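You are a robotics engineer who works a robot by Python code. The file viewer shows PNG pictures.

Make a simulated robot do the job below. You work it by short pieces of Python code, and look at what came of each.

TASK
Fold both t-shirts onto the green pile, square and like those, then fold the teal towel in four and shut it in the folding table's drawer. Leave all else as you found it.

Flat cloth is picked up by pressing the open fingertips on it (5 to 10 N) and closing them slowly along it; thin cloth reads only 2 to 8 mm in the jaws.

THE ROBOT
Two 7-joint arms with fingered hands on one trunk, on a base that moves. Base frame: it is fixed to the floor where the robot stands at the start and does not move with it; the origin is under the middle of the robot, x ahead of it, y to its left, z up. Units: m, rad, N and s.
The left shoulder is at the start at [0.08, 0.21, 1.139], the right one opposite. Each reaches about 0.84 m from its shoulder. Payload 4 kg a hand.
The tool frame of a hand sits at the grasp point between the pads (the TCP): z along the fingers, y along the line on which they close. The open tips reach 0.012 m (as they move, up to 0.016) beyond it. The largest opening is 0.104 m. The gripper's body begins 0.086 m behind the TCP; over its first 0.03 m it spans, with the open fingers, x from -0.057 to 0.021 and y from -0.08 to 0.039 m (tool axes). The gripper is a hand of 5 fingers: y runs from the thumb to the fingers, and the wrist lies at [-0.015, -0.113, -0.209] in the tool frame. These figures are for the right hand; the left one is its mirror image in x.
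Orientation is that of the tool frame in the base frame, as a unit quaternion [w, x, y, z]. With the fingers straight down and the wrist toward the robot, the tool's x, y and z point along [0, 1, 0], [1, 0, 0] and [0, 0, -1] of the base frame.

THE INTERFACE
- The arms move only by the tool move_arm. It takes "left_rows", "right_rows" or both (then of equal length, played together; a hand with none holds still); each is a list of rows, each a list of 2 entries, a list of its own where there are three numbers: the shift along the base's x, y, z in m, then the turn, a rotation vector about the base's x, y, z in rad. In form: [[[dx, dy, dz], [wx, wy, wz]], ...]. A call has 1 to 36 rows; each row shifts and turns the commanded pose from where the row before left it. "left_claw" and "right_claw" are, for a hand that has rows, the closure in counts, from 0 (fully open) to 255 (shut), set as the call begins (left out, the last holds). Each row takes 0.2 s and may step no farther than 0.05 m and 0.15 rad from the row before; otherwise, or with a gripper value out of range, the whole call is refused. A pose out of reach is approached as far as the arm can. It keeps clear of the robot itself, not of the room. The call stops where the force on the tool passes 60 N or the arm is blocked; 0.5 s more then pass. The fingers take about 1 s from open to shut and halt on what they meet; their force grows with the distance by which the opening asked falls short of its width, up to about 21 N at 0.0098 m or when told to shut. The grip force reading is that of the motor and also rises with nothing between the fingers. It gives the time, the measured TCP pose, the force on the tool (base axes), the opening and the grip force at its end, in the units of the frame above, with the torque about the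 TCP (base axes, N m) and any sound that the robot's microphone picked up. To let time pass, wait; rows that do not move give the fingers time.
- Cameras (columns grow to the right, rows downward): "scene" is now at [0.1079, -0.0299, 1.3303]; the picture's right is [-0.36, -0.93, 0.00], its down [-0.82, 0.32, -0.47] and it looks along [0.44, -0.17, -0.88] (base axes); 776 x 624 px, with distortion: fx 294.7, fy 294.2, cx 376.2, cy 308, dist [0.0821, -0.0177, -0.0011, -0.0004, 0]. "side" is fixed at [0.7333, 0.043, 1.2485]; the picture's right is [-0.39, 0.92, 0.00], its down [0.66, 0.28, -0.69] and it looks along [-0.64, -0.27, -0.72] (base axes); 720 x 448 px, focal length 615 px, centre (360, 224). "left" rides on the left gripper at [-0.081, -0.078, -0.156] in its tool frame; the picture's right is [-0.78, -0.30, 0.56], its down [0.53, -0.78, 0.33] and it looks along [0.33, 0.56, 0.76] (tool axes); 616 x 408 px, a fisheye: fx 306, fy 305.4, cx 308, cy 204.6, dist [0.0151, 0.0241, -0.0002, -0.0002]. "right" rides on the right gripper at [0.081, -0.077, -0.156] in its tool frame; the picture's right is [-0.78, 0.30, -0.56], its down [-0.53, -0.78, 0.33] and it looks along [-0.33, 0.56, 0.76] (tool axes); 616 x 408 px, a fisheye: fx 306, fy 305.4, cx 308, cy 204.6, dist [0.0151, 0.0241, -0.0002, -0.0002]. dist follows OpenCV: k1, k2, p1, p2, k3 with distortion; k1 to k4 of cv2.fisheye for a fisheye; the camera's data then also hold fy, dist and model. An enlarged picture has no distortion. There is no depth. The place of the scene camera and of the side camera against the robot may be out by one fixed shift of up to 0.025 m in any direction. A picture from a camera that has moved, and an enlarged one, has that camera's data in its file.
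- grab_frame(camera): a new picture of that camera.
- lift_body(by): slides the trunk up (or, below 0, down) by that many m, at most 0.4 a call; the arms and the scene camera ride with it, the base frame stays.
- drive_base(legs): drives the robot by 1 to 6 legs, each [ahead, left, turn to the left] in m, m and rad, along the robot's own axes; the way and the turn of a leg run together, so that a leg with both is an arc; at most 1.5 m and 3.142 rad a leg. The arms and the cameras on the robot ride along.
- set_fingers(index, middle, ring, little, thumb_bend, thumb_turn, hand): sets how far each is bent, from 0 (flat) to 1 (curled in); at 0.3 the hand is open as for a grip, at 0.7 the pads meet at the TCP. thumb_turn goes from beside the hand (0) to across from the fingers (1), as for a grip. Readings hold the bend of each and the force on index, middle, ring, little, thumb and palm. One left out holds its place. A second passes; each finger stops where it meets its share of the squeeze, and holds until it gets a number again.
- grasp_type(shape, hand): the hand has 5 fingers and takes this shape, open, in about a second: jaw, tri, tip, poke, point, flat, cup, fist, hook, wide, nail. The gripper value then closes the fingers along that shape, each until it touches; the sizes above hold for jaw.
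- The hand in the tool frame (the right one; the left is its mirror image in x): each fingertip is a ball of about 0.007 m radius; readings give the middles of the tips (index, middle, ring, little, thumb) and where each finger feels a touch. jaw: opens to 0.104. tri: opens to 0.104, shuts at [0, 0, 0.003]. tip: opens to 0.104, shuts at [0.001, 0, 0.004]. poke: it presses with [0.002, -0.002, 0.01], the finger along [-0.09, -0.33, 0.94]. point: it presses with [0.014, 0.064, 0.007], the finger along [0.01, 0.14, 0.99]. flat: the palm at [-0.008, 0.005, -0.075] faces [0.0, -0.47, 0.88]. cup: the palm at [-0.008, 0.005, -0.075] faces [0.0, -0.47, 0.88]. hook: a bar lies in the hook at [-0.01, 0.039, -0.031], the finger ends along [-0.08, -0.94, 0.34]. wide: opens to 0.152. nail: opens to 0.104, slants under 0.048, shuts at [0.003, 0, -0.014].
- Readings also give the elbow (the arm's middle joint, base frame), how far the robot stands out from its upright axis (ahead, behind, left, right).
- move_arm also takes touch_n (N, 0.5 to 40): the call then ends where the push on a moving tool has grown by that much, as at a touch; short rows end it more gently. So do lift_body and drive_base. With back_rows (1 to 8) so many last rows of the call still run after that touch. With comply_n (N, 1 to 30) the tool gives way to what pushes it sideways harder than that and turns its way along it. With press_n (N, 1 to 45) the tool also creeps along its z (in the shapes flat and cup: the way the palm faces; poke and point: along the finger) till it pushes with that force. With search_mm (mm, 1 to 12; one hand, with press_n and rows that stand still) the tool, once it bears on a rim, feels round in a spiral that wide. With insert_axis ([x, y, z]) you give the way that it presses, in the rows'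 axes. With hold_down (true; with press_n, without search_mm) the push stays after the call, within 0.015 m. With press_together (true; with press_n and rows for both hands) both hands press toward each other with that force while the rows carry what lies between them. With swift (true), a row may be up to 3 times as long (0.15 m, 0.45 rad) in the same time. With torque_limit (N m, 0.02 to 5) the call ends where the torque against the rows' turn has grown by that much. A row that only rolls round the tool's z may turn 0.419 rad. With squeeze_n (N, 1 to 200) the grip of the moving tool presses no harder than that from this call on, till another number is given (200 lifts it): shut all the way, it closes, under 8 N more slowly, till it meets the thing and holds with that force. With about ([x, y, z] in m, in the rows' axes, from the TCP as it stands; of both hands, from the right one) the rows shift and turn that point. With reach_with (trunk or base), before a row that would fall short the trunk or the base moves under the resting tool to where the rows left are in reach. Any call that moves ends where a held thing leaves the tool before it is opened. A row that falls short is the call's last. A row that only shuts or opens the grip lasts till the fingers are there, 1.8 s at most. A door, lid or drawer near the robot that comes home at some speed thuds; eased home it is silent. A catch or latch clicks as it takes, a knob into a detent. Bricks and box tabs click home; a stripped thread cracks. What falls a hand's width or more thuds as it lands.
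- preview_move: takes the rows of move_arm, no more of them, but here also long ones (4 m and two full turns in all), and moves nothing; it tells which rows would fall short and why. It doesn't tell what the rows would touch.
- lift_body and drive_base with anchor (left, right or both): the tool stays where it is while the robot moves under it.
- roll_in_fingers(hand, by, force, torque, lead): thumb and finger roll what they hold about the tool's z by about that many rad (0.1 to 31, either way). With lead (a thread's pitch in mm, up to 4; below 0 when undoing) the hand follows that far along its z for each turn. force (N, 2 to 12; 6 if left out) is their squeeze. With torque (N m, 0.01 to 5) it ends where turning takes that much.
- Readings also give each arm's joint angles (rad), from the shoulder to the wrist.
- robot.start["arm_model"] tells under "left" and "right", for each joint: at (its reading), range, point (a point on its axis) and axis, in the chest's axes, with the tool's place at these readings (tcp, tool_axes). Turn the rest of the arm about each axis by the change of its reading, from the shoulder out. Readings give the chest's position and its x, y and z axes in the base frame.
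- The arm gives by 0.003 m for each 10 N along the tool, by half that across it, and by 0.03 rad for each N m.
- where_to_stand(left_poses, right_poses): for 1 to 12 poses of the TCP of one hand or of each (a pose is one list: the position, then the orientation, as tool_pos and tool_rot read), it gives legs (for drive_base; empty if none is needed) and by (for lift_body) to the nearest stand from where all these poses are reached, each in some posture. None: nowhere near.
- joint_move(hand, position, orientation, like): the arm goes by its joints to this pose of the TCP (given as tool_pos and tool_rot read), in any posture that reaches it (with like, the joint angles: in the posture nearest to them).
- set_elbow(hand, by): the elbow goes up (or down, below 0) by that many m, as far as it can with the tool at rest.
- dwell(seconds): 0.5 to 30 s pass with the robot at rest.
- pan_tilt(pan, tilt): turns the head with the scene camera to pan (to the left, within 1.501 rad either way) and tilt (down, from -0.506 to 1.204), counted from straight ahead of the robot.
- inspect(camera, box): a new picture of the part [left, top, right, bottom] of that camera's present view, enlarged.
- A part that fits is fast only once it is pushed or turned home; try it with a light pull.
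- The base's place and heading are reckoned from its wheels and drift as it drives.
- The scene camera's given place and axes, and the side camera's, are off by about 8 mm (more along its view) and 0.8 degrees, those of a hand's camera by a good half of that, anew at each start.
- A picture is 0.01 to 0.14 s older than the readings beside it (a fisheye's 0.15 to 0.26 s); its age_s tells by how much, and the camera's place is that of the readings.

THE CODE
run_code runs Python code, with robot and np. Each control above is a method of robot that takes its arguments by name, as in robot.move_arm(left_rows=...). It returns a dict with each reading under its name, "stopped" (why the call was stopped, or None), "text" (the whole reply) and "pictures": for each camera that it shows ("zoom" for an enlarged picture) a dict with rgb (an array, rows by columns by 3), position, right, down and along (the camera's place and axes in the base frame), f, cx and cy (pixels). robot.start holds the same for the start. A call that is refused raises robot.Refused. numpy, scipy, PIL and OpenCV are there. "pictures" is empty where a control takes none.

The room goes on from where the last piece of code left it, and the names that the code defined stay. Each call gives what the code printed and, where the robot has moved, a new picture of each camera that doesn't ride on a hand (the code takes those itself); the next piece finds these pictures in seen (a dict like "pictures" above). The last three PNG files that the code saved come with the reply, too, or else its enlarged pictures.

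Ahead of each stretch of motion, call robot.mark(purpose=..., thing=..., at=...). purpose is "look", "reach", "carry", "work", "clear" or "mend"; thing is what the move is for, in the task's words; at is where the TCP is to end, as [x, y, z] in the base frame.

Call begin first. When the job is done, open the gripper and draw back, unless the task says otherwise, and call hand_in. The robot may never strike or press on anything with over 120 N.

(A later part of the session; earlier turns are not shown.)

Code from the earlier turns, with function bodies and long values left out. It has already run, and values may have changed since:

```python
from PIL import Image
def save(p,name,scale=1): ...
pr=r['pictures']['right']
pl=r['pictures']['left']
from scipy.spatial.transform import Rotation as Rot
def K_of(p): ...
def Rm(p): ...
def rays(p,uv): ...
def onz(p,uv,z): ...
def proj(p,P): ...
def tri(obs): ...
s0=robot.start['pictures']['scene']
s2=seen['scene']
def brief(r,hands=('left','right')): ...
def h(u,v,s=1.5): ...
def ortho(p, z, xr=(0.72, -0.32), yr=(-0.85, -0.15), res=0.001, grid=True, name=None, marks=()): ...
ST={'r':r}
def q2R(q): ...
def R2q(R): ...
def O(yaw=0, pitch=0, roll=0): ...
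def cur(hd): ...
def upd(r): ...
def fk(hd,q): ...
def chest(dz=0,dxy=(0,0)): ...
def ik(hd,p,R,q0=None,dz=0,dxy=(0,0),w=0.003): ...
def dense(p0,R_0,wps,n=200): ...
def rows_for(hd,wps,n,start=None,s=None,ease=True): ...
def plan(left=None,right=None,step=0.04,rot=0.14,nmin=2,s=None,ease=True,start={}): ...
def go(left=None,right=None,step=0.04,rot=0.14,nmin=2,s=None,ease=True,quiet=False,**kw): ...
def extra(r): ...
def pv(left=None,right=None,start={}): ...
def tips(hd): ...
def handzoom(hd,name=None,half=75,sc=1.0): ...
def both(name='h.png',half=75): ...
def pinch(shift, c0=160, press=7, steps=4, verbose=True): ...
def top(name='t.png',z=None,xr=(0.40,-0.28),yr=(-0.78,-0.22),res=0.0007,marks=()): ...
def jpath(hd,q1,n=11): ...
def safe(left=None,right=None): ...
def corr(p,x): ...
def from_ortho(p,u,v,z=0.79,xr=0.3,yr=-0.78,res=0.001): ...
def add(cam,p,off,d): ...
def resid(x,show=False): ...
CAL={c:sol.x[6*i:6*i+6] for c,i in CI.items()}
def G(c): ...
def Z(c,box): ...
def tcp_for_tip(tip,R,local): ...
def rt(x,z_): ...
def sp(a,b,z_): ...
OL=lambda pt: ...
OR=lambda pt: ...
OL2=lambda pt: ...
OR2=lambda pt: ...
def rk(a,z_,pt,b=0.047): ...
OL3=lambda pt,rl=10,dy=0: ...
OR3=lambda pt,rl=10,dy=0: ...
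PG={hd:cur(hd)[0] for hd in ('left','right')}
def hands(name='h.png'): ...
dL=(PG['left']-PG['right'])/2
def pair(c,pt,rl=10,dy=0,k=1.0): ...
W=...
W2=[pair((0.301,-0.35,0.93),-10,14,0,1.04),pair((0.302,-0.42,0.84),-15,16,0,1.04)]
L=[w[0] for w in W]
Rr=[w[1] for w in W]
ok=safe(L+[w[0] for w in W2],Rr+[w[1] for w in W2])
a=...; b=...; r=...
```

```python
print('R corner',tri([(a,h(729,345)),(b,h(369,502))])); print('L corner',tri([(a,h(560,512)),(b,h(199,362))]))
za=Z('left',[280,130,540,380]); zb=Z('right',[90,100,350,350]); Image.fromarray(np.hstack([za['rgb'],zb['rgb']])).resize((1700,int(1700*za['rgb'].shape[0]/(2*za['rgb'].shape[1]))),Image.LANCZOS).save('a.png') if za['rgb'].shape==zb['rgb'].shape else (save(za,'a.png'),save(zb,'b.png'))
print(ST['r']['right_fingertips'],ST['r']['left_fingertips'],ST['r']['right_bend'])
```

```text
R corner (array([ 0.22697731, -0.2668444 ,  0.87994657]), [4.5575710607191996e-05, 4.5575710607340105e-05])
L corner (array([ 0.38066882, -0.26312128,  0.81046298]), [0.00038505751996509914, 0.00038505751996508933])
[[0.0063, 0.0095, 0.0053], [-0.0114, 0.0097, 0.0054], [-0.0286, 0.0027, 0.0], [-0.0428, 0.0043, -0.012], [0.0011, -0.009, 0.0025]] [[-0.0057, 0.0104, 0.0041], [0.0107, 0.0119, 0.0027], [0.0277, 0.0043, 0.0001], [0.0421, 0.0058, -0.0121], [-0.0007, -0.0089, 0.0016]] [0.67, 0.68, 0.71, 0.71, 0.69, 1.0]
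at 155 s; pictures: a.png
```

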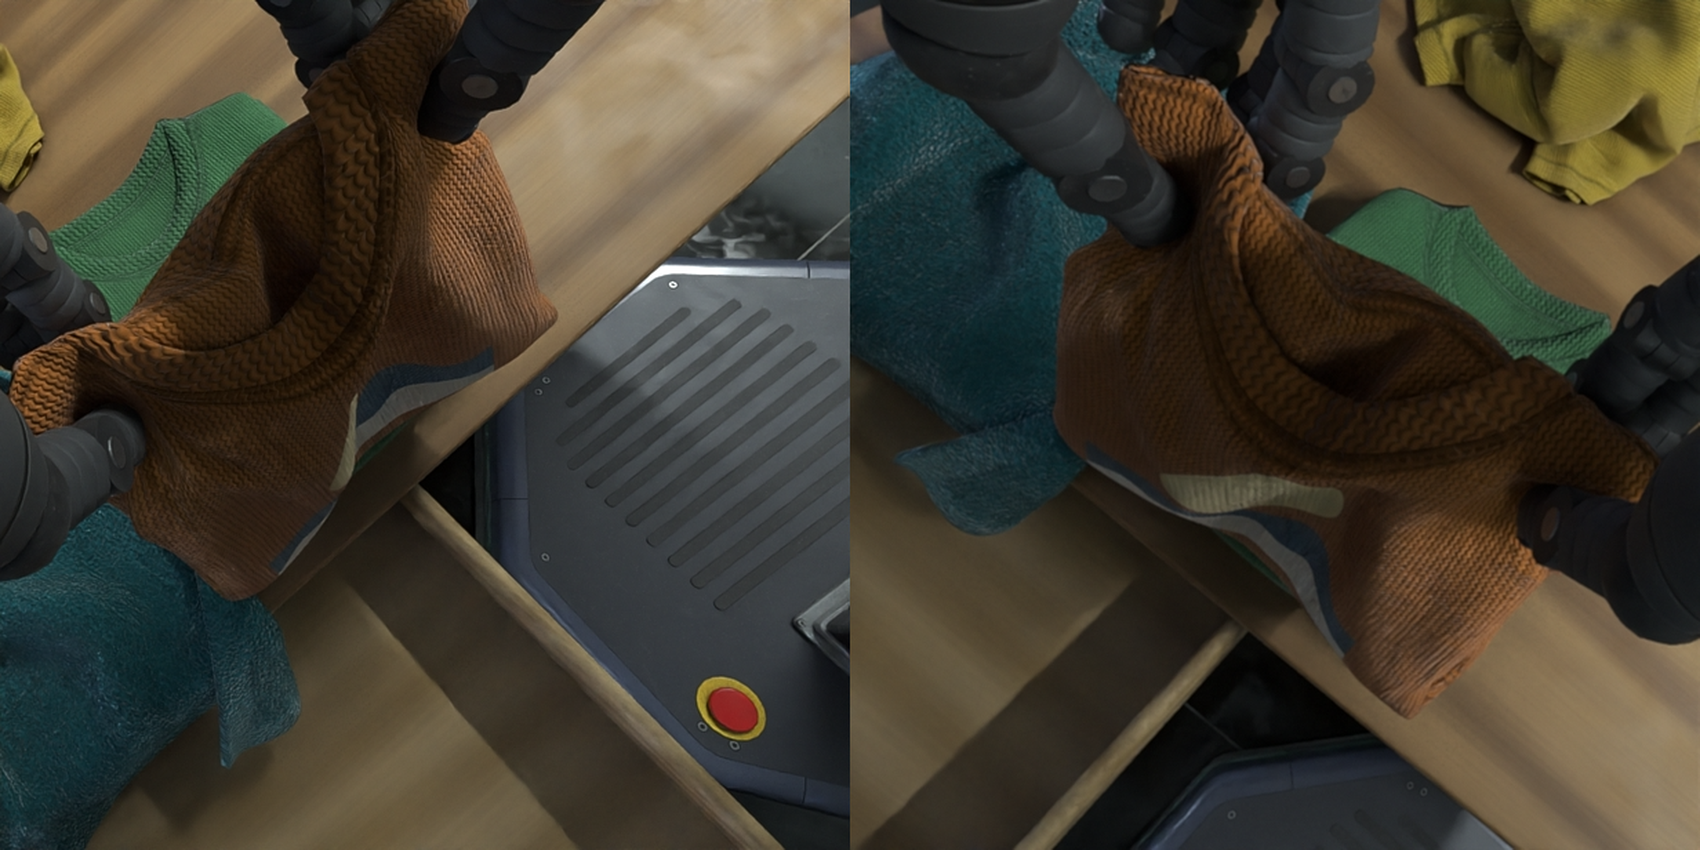

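```python
W=[pair((0.3005,-0.337,0.955),-6,12,0,1.04),pair((0.301,-0.374,0.923),-9,13,0,1.04),pair((0.302,-0.403,0.885),-11,14,0,1.04),pair((0.3025,-0.419,0.838),-13,14,0,1.04)]
L=[w[0] for w in W]; Rr=[w[1] for w in W]
if safe(L,Rr):
    r=go(L,Rr,step=0.02,s=[0,.2,.47,.73,1])
    a,b=hands(); q=top(xr=(0.45,0.15),yr=(-0.52,-0.22),res=0.0005,z=0.825)
    Image.fromarray(np.hstack([ortho(p_,0.825,xr=(0.43,0.17),yr=(-0.5,-0.24),res=0.0004) for p_ in (a,b)])).save('a.png')
```

```text
rows 12
t=157.7 stopped=None base=[-0.0012, -0.0606, -1.593] chest=[-0.0004, -0.0629, 1.379]
 left: pos=[0.36, -0.414, 0.8378] rot=[-0.13, 0.978, -0.123, -0.104] F=[0.4, -0.5, 4.5] w=0.0057 gf=14.6 ff=[0.1, 0.1, 0.0, 0.0, 0.0, 0.0] elbow=[0.3478, -0.0885, 1.1194] q=[-1.288, -0.522, 1.52, 1.3, 0.998, -1.117, -0.688]
 right: pos=[0.2466, -0.4227, 0.841] rot=[-0.131, 0.979, 0.122, 0.102] F=[0.7, 0.2, 4.4] w=0.0012 gf=14.5 ff=[0.0, 0.0, 0.1, 0.1, 0.1, 0.1] elbow=[-0.1067, -0.2789, 1.1374] q=[-0.742, 0.681, -0.757, 0.686, 0.194, -0.852, 1.162]
   > left joints allow a turn about the tool's z of: [0.873, -1.571]
   > right joints allow a turn about the tool's z of: [0.698, -0.524]
at 158 s; pictures: scene, side, h.png, t.png, a.png
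```

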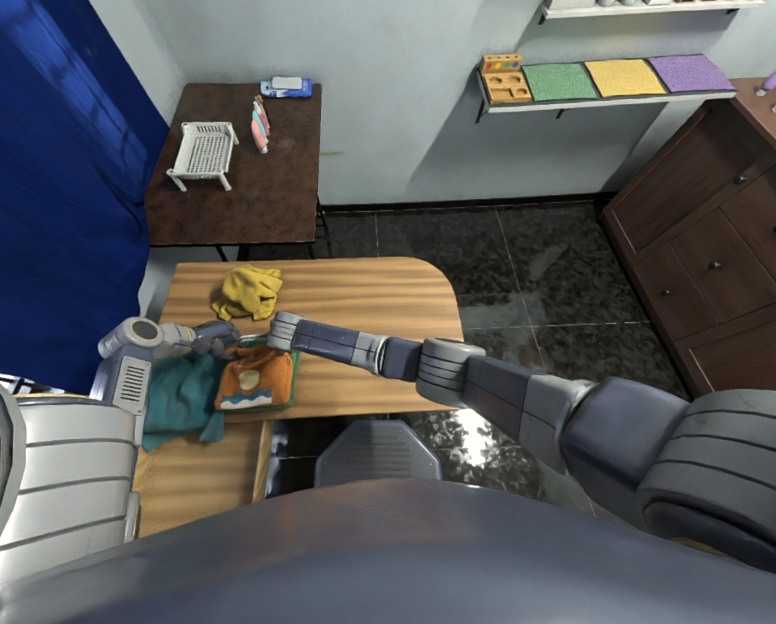

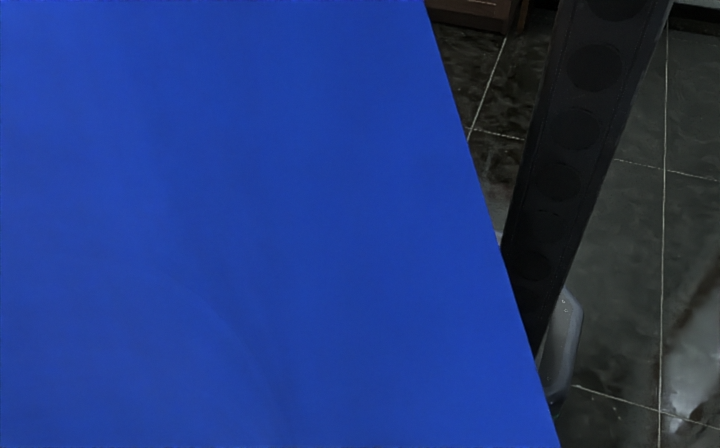

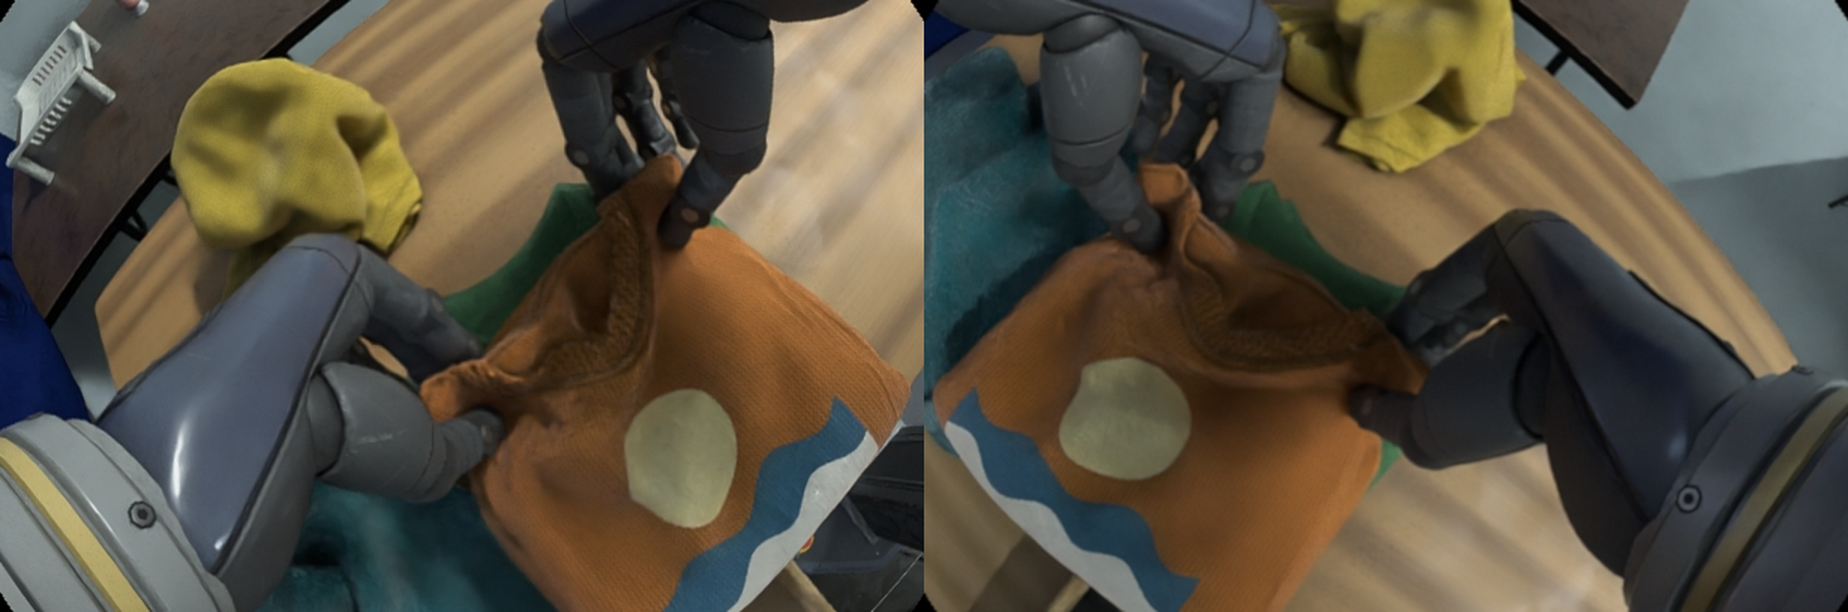

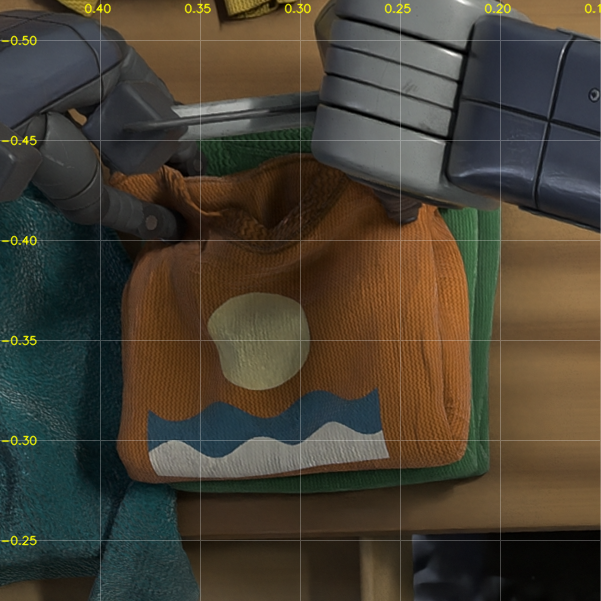

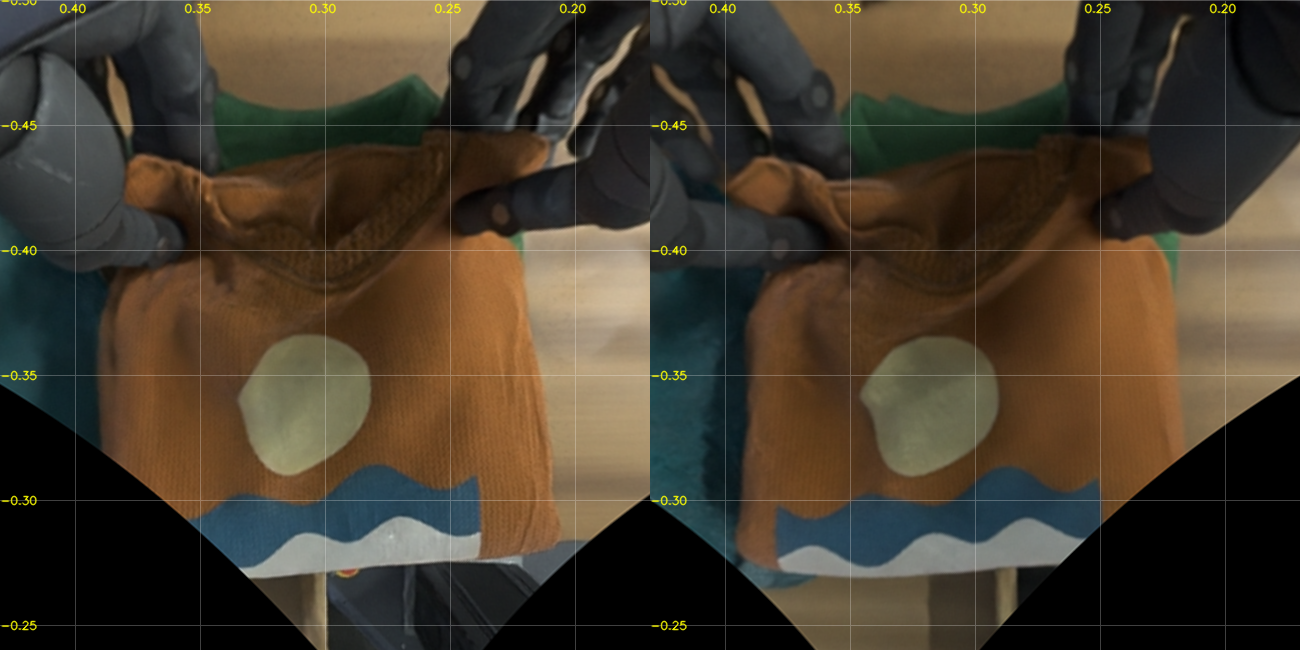

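```python
robot.mark(purpose='clear',thing='orange t-shirt',at=[0.246,-0.447,0.85])
W=[pair((0.303,-0.428,0.847),-10,14,0,1.05),pair((0.303,-0.445,0.851),-6,13,0,1.06)]
r=go([w[0] for w in W],[w[1] for w in W],nmin=4,s=[0,.4,1],left_claw=110,right_claw=110)
a,b=hands(); q=top(xr=(0.45,0.15),yr=(-0.52,-0.22),res=0.0005,z=0.835)
print(tips('left').round(3),tips('right').round(3))
```

```text
rows 4
t=159.1 stopped=None base=[-0.0011, -0.0606, -1.593] chest=[0.0012, -0.0636, 1.3795]
 left: pos=[0.3605, -0.4409, 0.8502] rot=[-0.067, 0.983, -0.134, -0.103] F=[-0.6, 0.2, -0.1] w=0.0595 gf=0.0 ff=[0.0, 0.0, 0.0, 0.1, 0.0, 0.0] elbow=[0.345, -0.0896, 1.1203] q=[-1.295, -0.508, 1.564, 1.3, 1.077, -1.059, -0.787]
 right: pos=[0.2452, -0.448, 0.8479] rot=[-0.067, 0.983, 0.134, 0.106] F=[0.4, 0.0, 0.0] w=0.0595 gf=0.1 ff=[0.1, 0.0, 0.0, 0.0, 0.0, 0.0] elbow=[-0.1167, -0.2773, 1.1344] q=[-0.705, 0.658, -0.791, 0.735, 0.038, -0.812, 1.236]
   > left joints allow a turn about the tool's z of: [0.873, -1.745]
   > right joints allow a turn about the tool's z of: [0.698, -0.524]
[[ 0.344 -0.474  0.844]
 [ 0.36  -0.478  0.84 ]
 [ 0.376 -0.483  0.84 ]
 [ 0.391 -0.49   0.848]
 [ 0.369 -0.404  0.851]] [[ 0.262 -0.481  0.842]
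 [ 0.246 -0.485  0.837]
 [ 0.229 -0.49   0.838]
 [ 0.214 -0.498  0.847]
 [ 0.235 -0.411  0.848]]
at 159 s; pictures: scene, side, h.png, t.png
```

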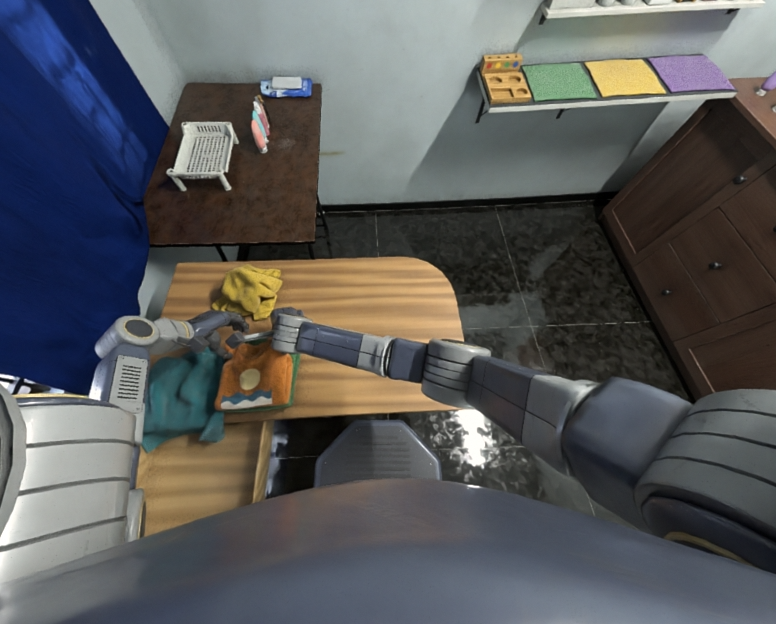

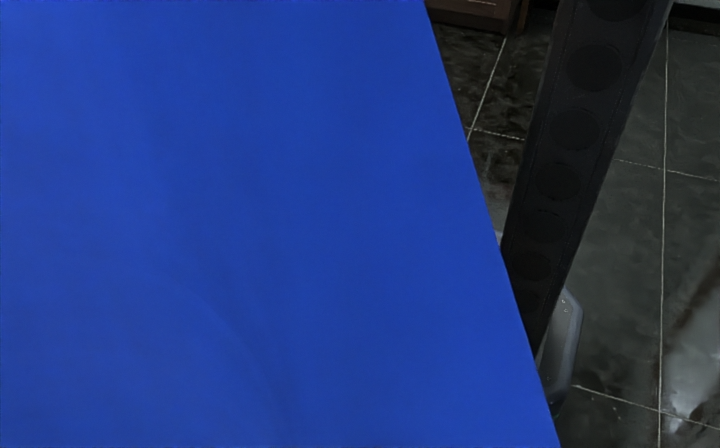

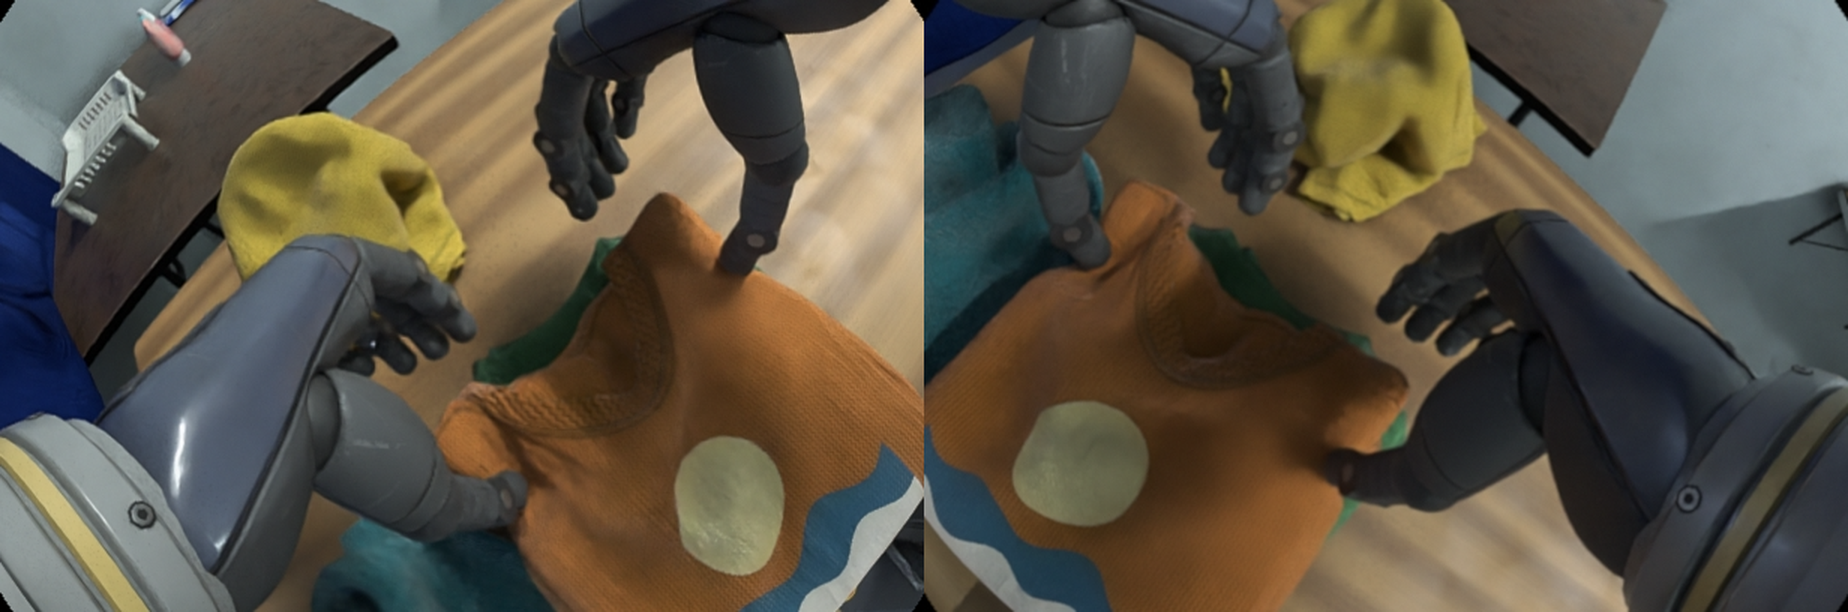

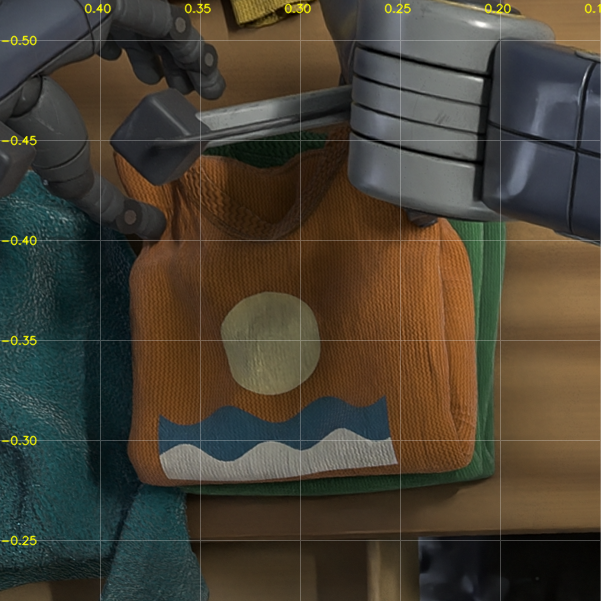

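```python
W=[pair((0.3035,-0.47,0.853),0,12,0,1.03),pair((0.304,-0.50,0.856),5,11,0,1.03)]
L=[w[0] for w in W]+[((0.40,-0.50,0.92),O(-16,5,-8)),((0.47,-0.47,0.98),O(-16,5,-5))]
Rr=[w[1] for w in W]+[((0.22,-0.505,0.91),O(20,5,8)),((0.14,-0.50,0.97),O(35,0,5))]
if safe(L,Rr):
    r=go(L[:2],Rr[:2],step=0.015,s=[0,.5,1])
    robot.mark(purpose='reach',thing='yellow t-shirt',at=[0.47,-0.47,0.98])
    r=go(L[2:],Rr[2:],s=[0,.45,1])
    a,b=hands(); q=top(xr=(0.6,0.15),yr=(-0.78,-0.22),res=0.0006,z=0.82)
```

```text
rows 5
t=160.7 stopped=None base=[-0.0012, -0.0606, -1.593] chest=[0.0015, -0.0641, 1.3797]
 left: pos=[0.3576, -0.4972, 0.8563] rot=[0.03, 0.984, -0.143, -0.105] F=[-0.6, -0.6, -0.1] w=0.0595 gf=0.0 ff=[0.0, 0.1, 0.0, 0.0, 0.0, 0.0] elbow=[0.3412, -0.1106, 1.1119] q=[-1.433, -0.489, 1.689, 1.197, 1.251, -0.92, -0.969]
 right: pos=[0.2499, -0.5029, 0.8566] rot=[0.03, 0.984, 0.141, 0.103] F=[1.5, -0.1, 0.2] w=0.0595 gf=0.1 ff=[0.1, 0.0, 0.0, 0.0, 0.0, 0.0] elbow=[-0.1093, -0.2884, 1.1394] q=[-0.709, 0.712, -0.855, 0.614, -0.175, -0.689, 1.415]
   > left joints allow a turn about the tool's z of: [0.698, -1.745]
   > right joints allow a turn about the tool's z of: [0.524, -0.524]
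rows 6
t=162.9 stopped=None base=[-0.0012, -0.0606, -1.593] chest=[0.0011, -0.0636, 1.3797]
 left: pos=[0.4716, -0.4711, 0.9786] rot=[0.035, 0.988, -0.142, -0.049] F=[-0.9, -0.1, 0.9] w=0.0595 gf=0.0 ff=[0.1, 0.0, 0.0, 0.0, 0.0, 0.0] elbow=[0.3968, -0.0868, 1.1569] q=[-1.344, -0.754, 1.819, 1.368, 1.339, -1.159, -0.904]
 right: pos=[0.1385, -0.5014, 0.9692] rot=[-0.013, 0.953, 0.3, 0.04] F=[-0.1, 0.1, -0.3] w=0.0595 gf=0.0 ff=[0.0, 0.0, 0.1, 0.0, 0.0, 0.1] elbow=[-0.2155, -0.2835, 1.117] q=[-0.129, 0.557, -0.958, 1.381, 0.227, -1.094, 0.51]
   > left joints allow a turn about the tool's z of: [1.222, -2.269]
   > right joints allow a turn about the tool's z of: [2.094, -1.92]
at 163 s; pictures: scene, side, h.png, t.png
```

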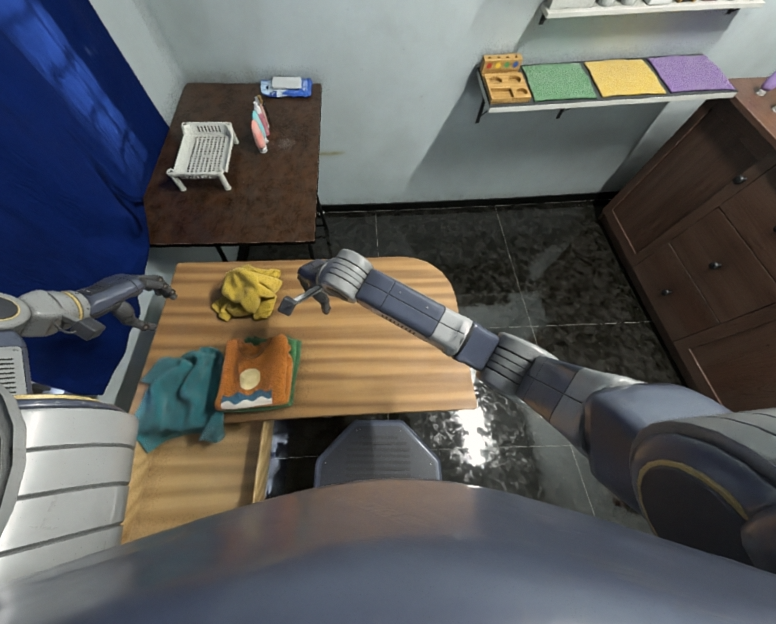

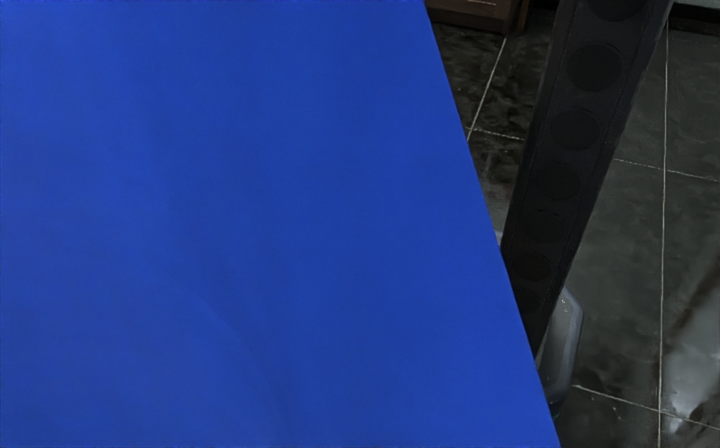

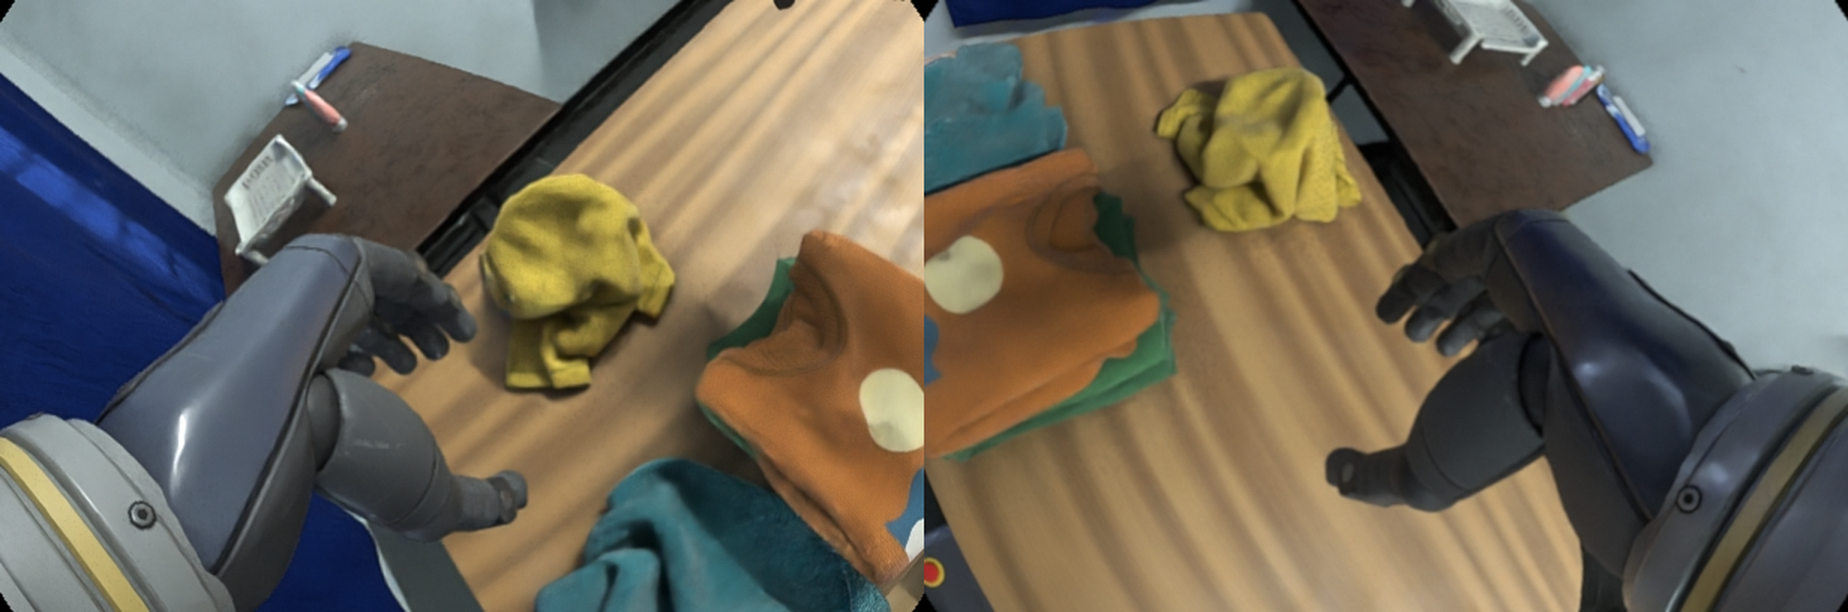

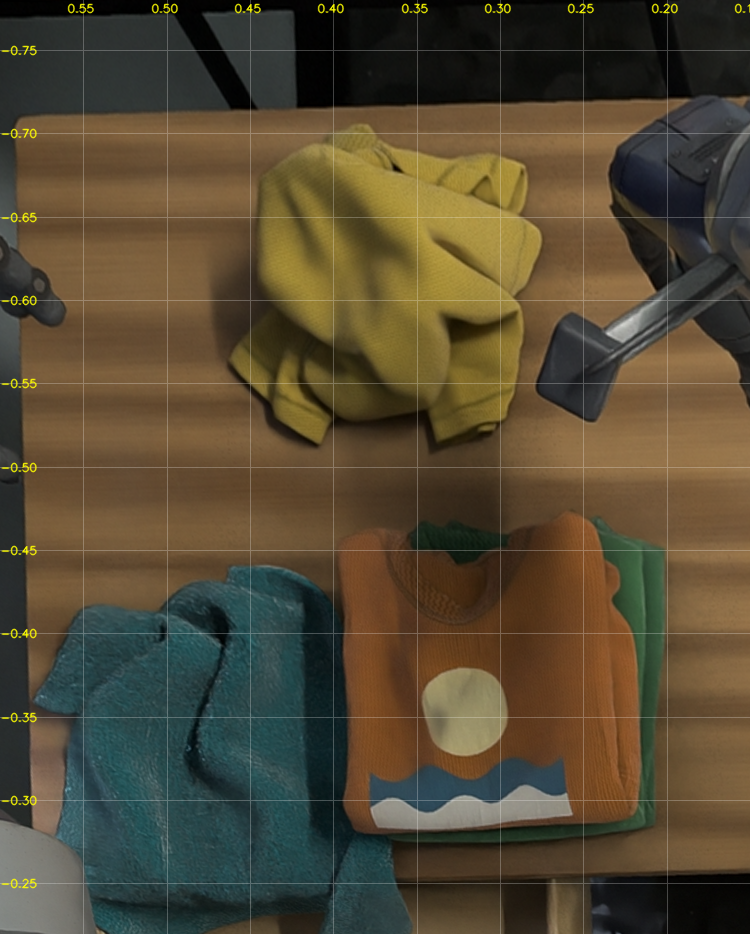

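```python
za=Z('left',[440,130,616,400]); zb=Z('right',[0,70,200,330]); 
def side_by_side(ps,name,H=800):
    ims=[Image.fromarray(p['rgb']) for p in ps]; ims=[i.resize((int(i.width*H/i.height),H),Image.LANCZOS) for i in ims]
    W=Image.new('RGB',(sum(i.width for i in ims),H)); x=0; offs=[]
    for i,p in zip(ims,ps): W.paste(i,(x,0)); offs.append((x,H/p['rgb'].shape[0])); x+=i.width
    W.save(name); return offs
def pick(offs,k,u,v): x,s=offs[k]; return ((u-x+.5)/s-.5,(v+.5)/s-.5)
o1=side_by_side([za,zb],'a.png')
yl=Z('left',[305,105,465,275]); yr_=Z('right',[145,30,305,170]); s=G('scene'); c=proj(s,[(0.37,-0.61,0.81)])[0]; ys=Z('scene',[c[0]-48,c[1]-40,c[0]+48,c[1]+40])
o2=side_by_side([yl,yr_],'b.png',850); save(ys,'c.png',1.4); print(o1,o2)
```

```text
[(0, 1.2987012987012987), (800, 1.2987012987012987)] [(0, 1.37987012987013), (850, 1.37987012987013)]
at 163 s; pictures: a.png, b.png, c.png
```

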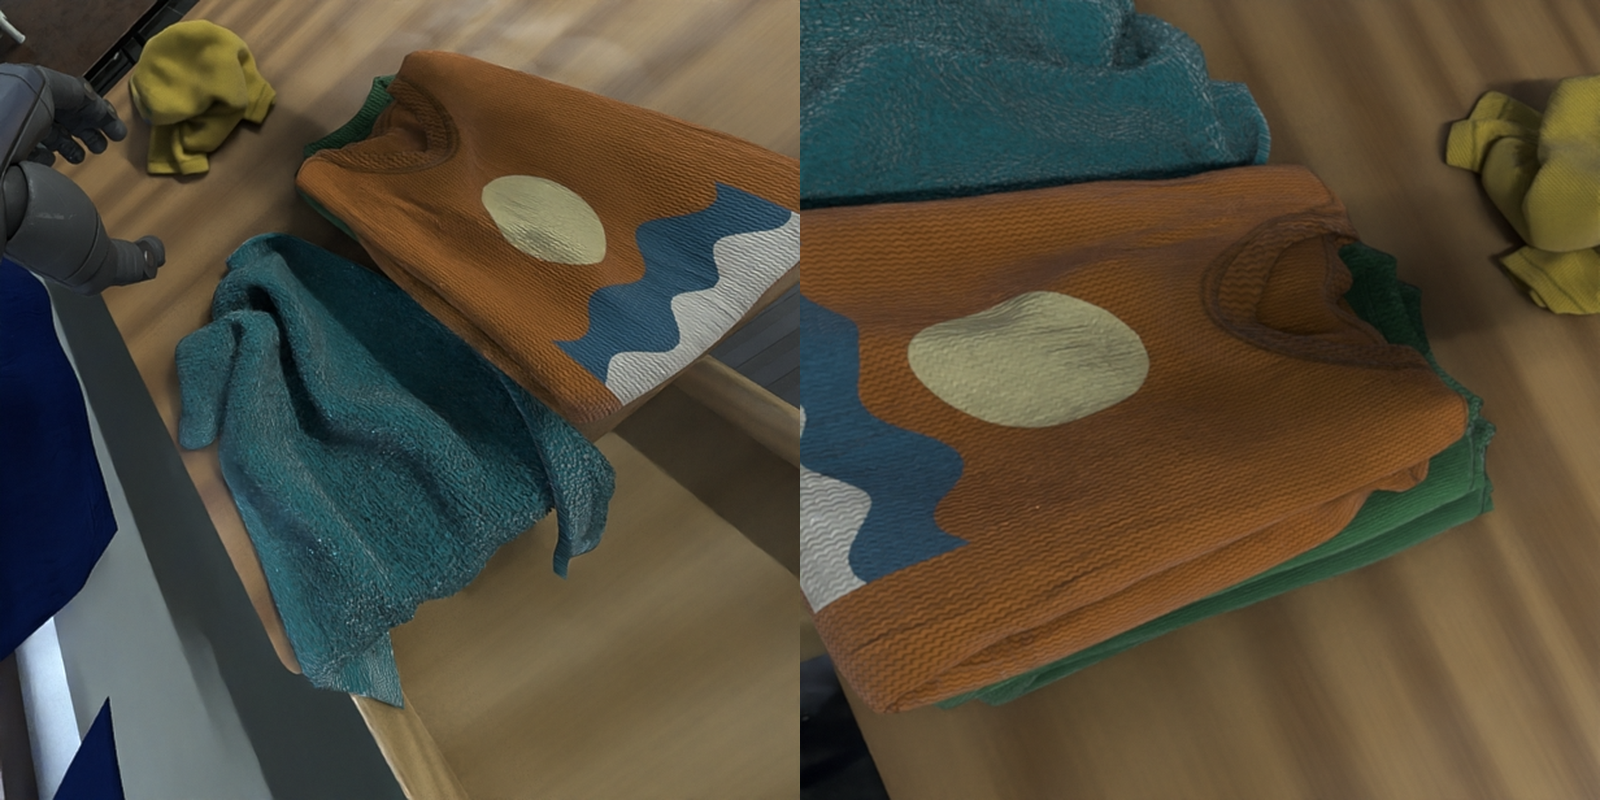

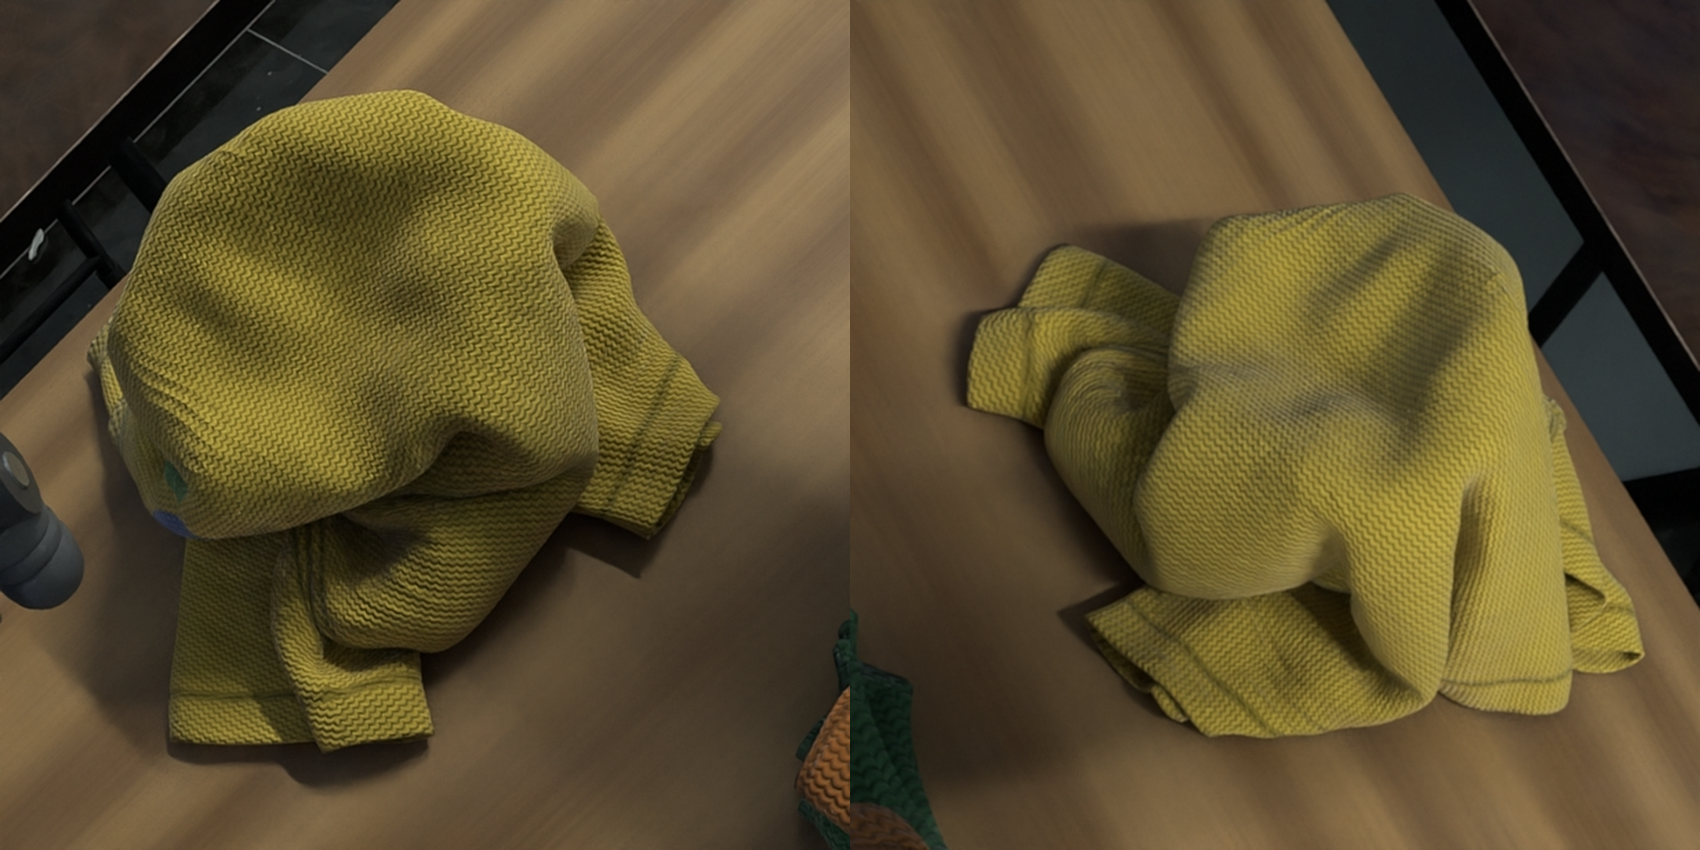

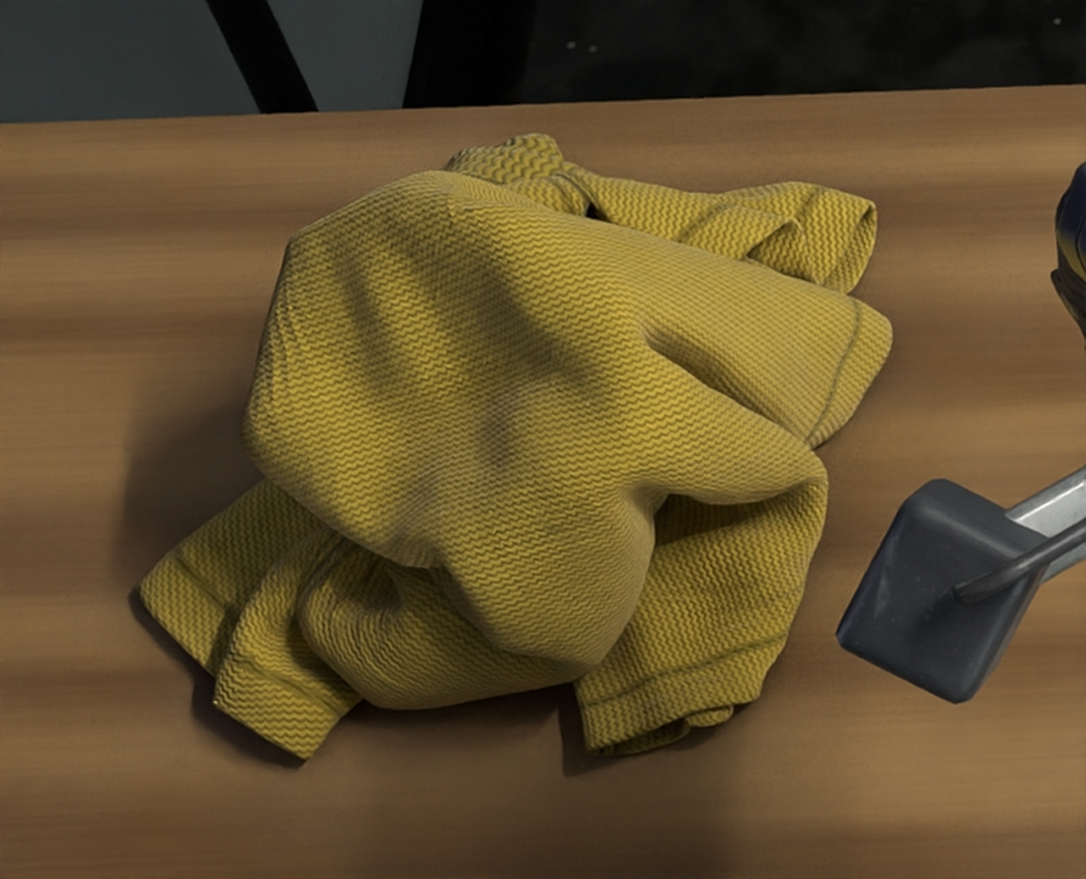

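```python
P=lambda k,u,v: (([yl,yr_][k]),pick(o2,k,u,v)); S=lambda u,v:(ys,h(u,v,1.4))
for n_,o in dict(A_up=[P(0,170,742),P(1,1063,245),S(138,592)],A_low=[P(0,433,735),P(1,965,405),S(303,763)],A_mid=[P(0,325,750),P(1,982,314),S(215,703)],
  hem=[P(0,650,540),P(1,1087,618),S(588,752)],B_end=[P(1,1643,655),S(876,203)],B2=[P(1,1605,603),S(795,222)],topL=[P(1,1398,195),S(290,238)],nose=[P(0,595,465),P(1,1145,582),S(600,665)],hem2=[P(1,1567,708),S(891,330)]).items():
    X,e=tri(o); print(n_,X.round(3),np.round(e,3))
Image.fromarray(np.hstack([ortho(p_,0.79,xr=(0.52,0.25),yr=(-0.78,-0.5),res=0.00045) for p_ in (yl,ys,yr_)])).save('a.png')
s=G('scene'); save(Z('scene',[90,380,330,560]),'b.png',1.2)
pl0=corr(pl,CAL['left']); pr0=corr(pr,CAL['right']); s0c=corr(s0,CAL['scene']); s2c=corr(s2,CAL['scene'])
print('drawer front far top',tri([(s0c,(288,259)),(pr0,h(218,4)),(pl0,h(492,187))]))
print('drawer panel near top',onz(s0c,[(338,386)],0.765),onz(s2c,[(497,573)],0.765))
```

```text
A_up [ 0.486 -0.582  0.783] [0.001 0.001 0.002]
A_low [ 0.428 -0.529  0.785] [0.    0.001 0.001]
A_mid [ 0.452 -0.543  0.793] [0.001 0.001 0.002]
hem [ 0.353 -0.529  0.788] [0.001 0.001 0.002]
B_end [ 0.295 -0.696  0.796] [0.002 0.002]
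B2 [ 0.311 -0.681  0.81 ] [0.001 0.001]
topL [ 0.413 -0.634  0.875] [0.001 0.001]
nose [ 0.349 -0.545  0.804] [0.001 0.004 0.004]
hem2 [ 0.281 -0.648  0.805] [0.001 0.001]
drawer front far top (array([0.60720731, 0.01763484, 0.74788489]), [0.006822606600822301, 0.0031863101272873685, 0.004475822891139585])
drawer panel near top [[0.25465511 0.00145224 0.765     ]] [[0.24408701 0.01783154 0.765     ]]
at 163 s; pictures: a.png, b.png
```

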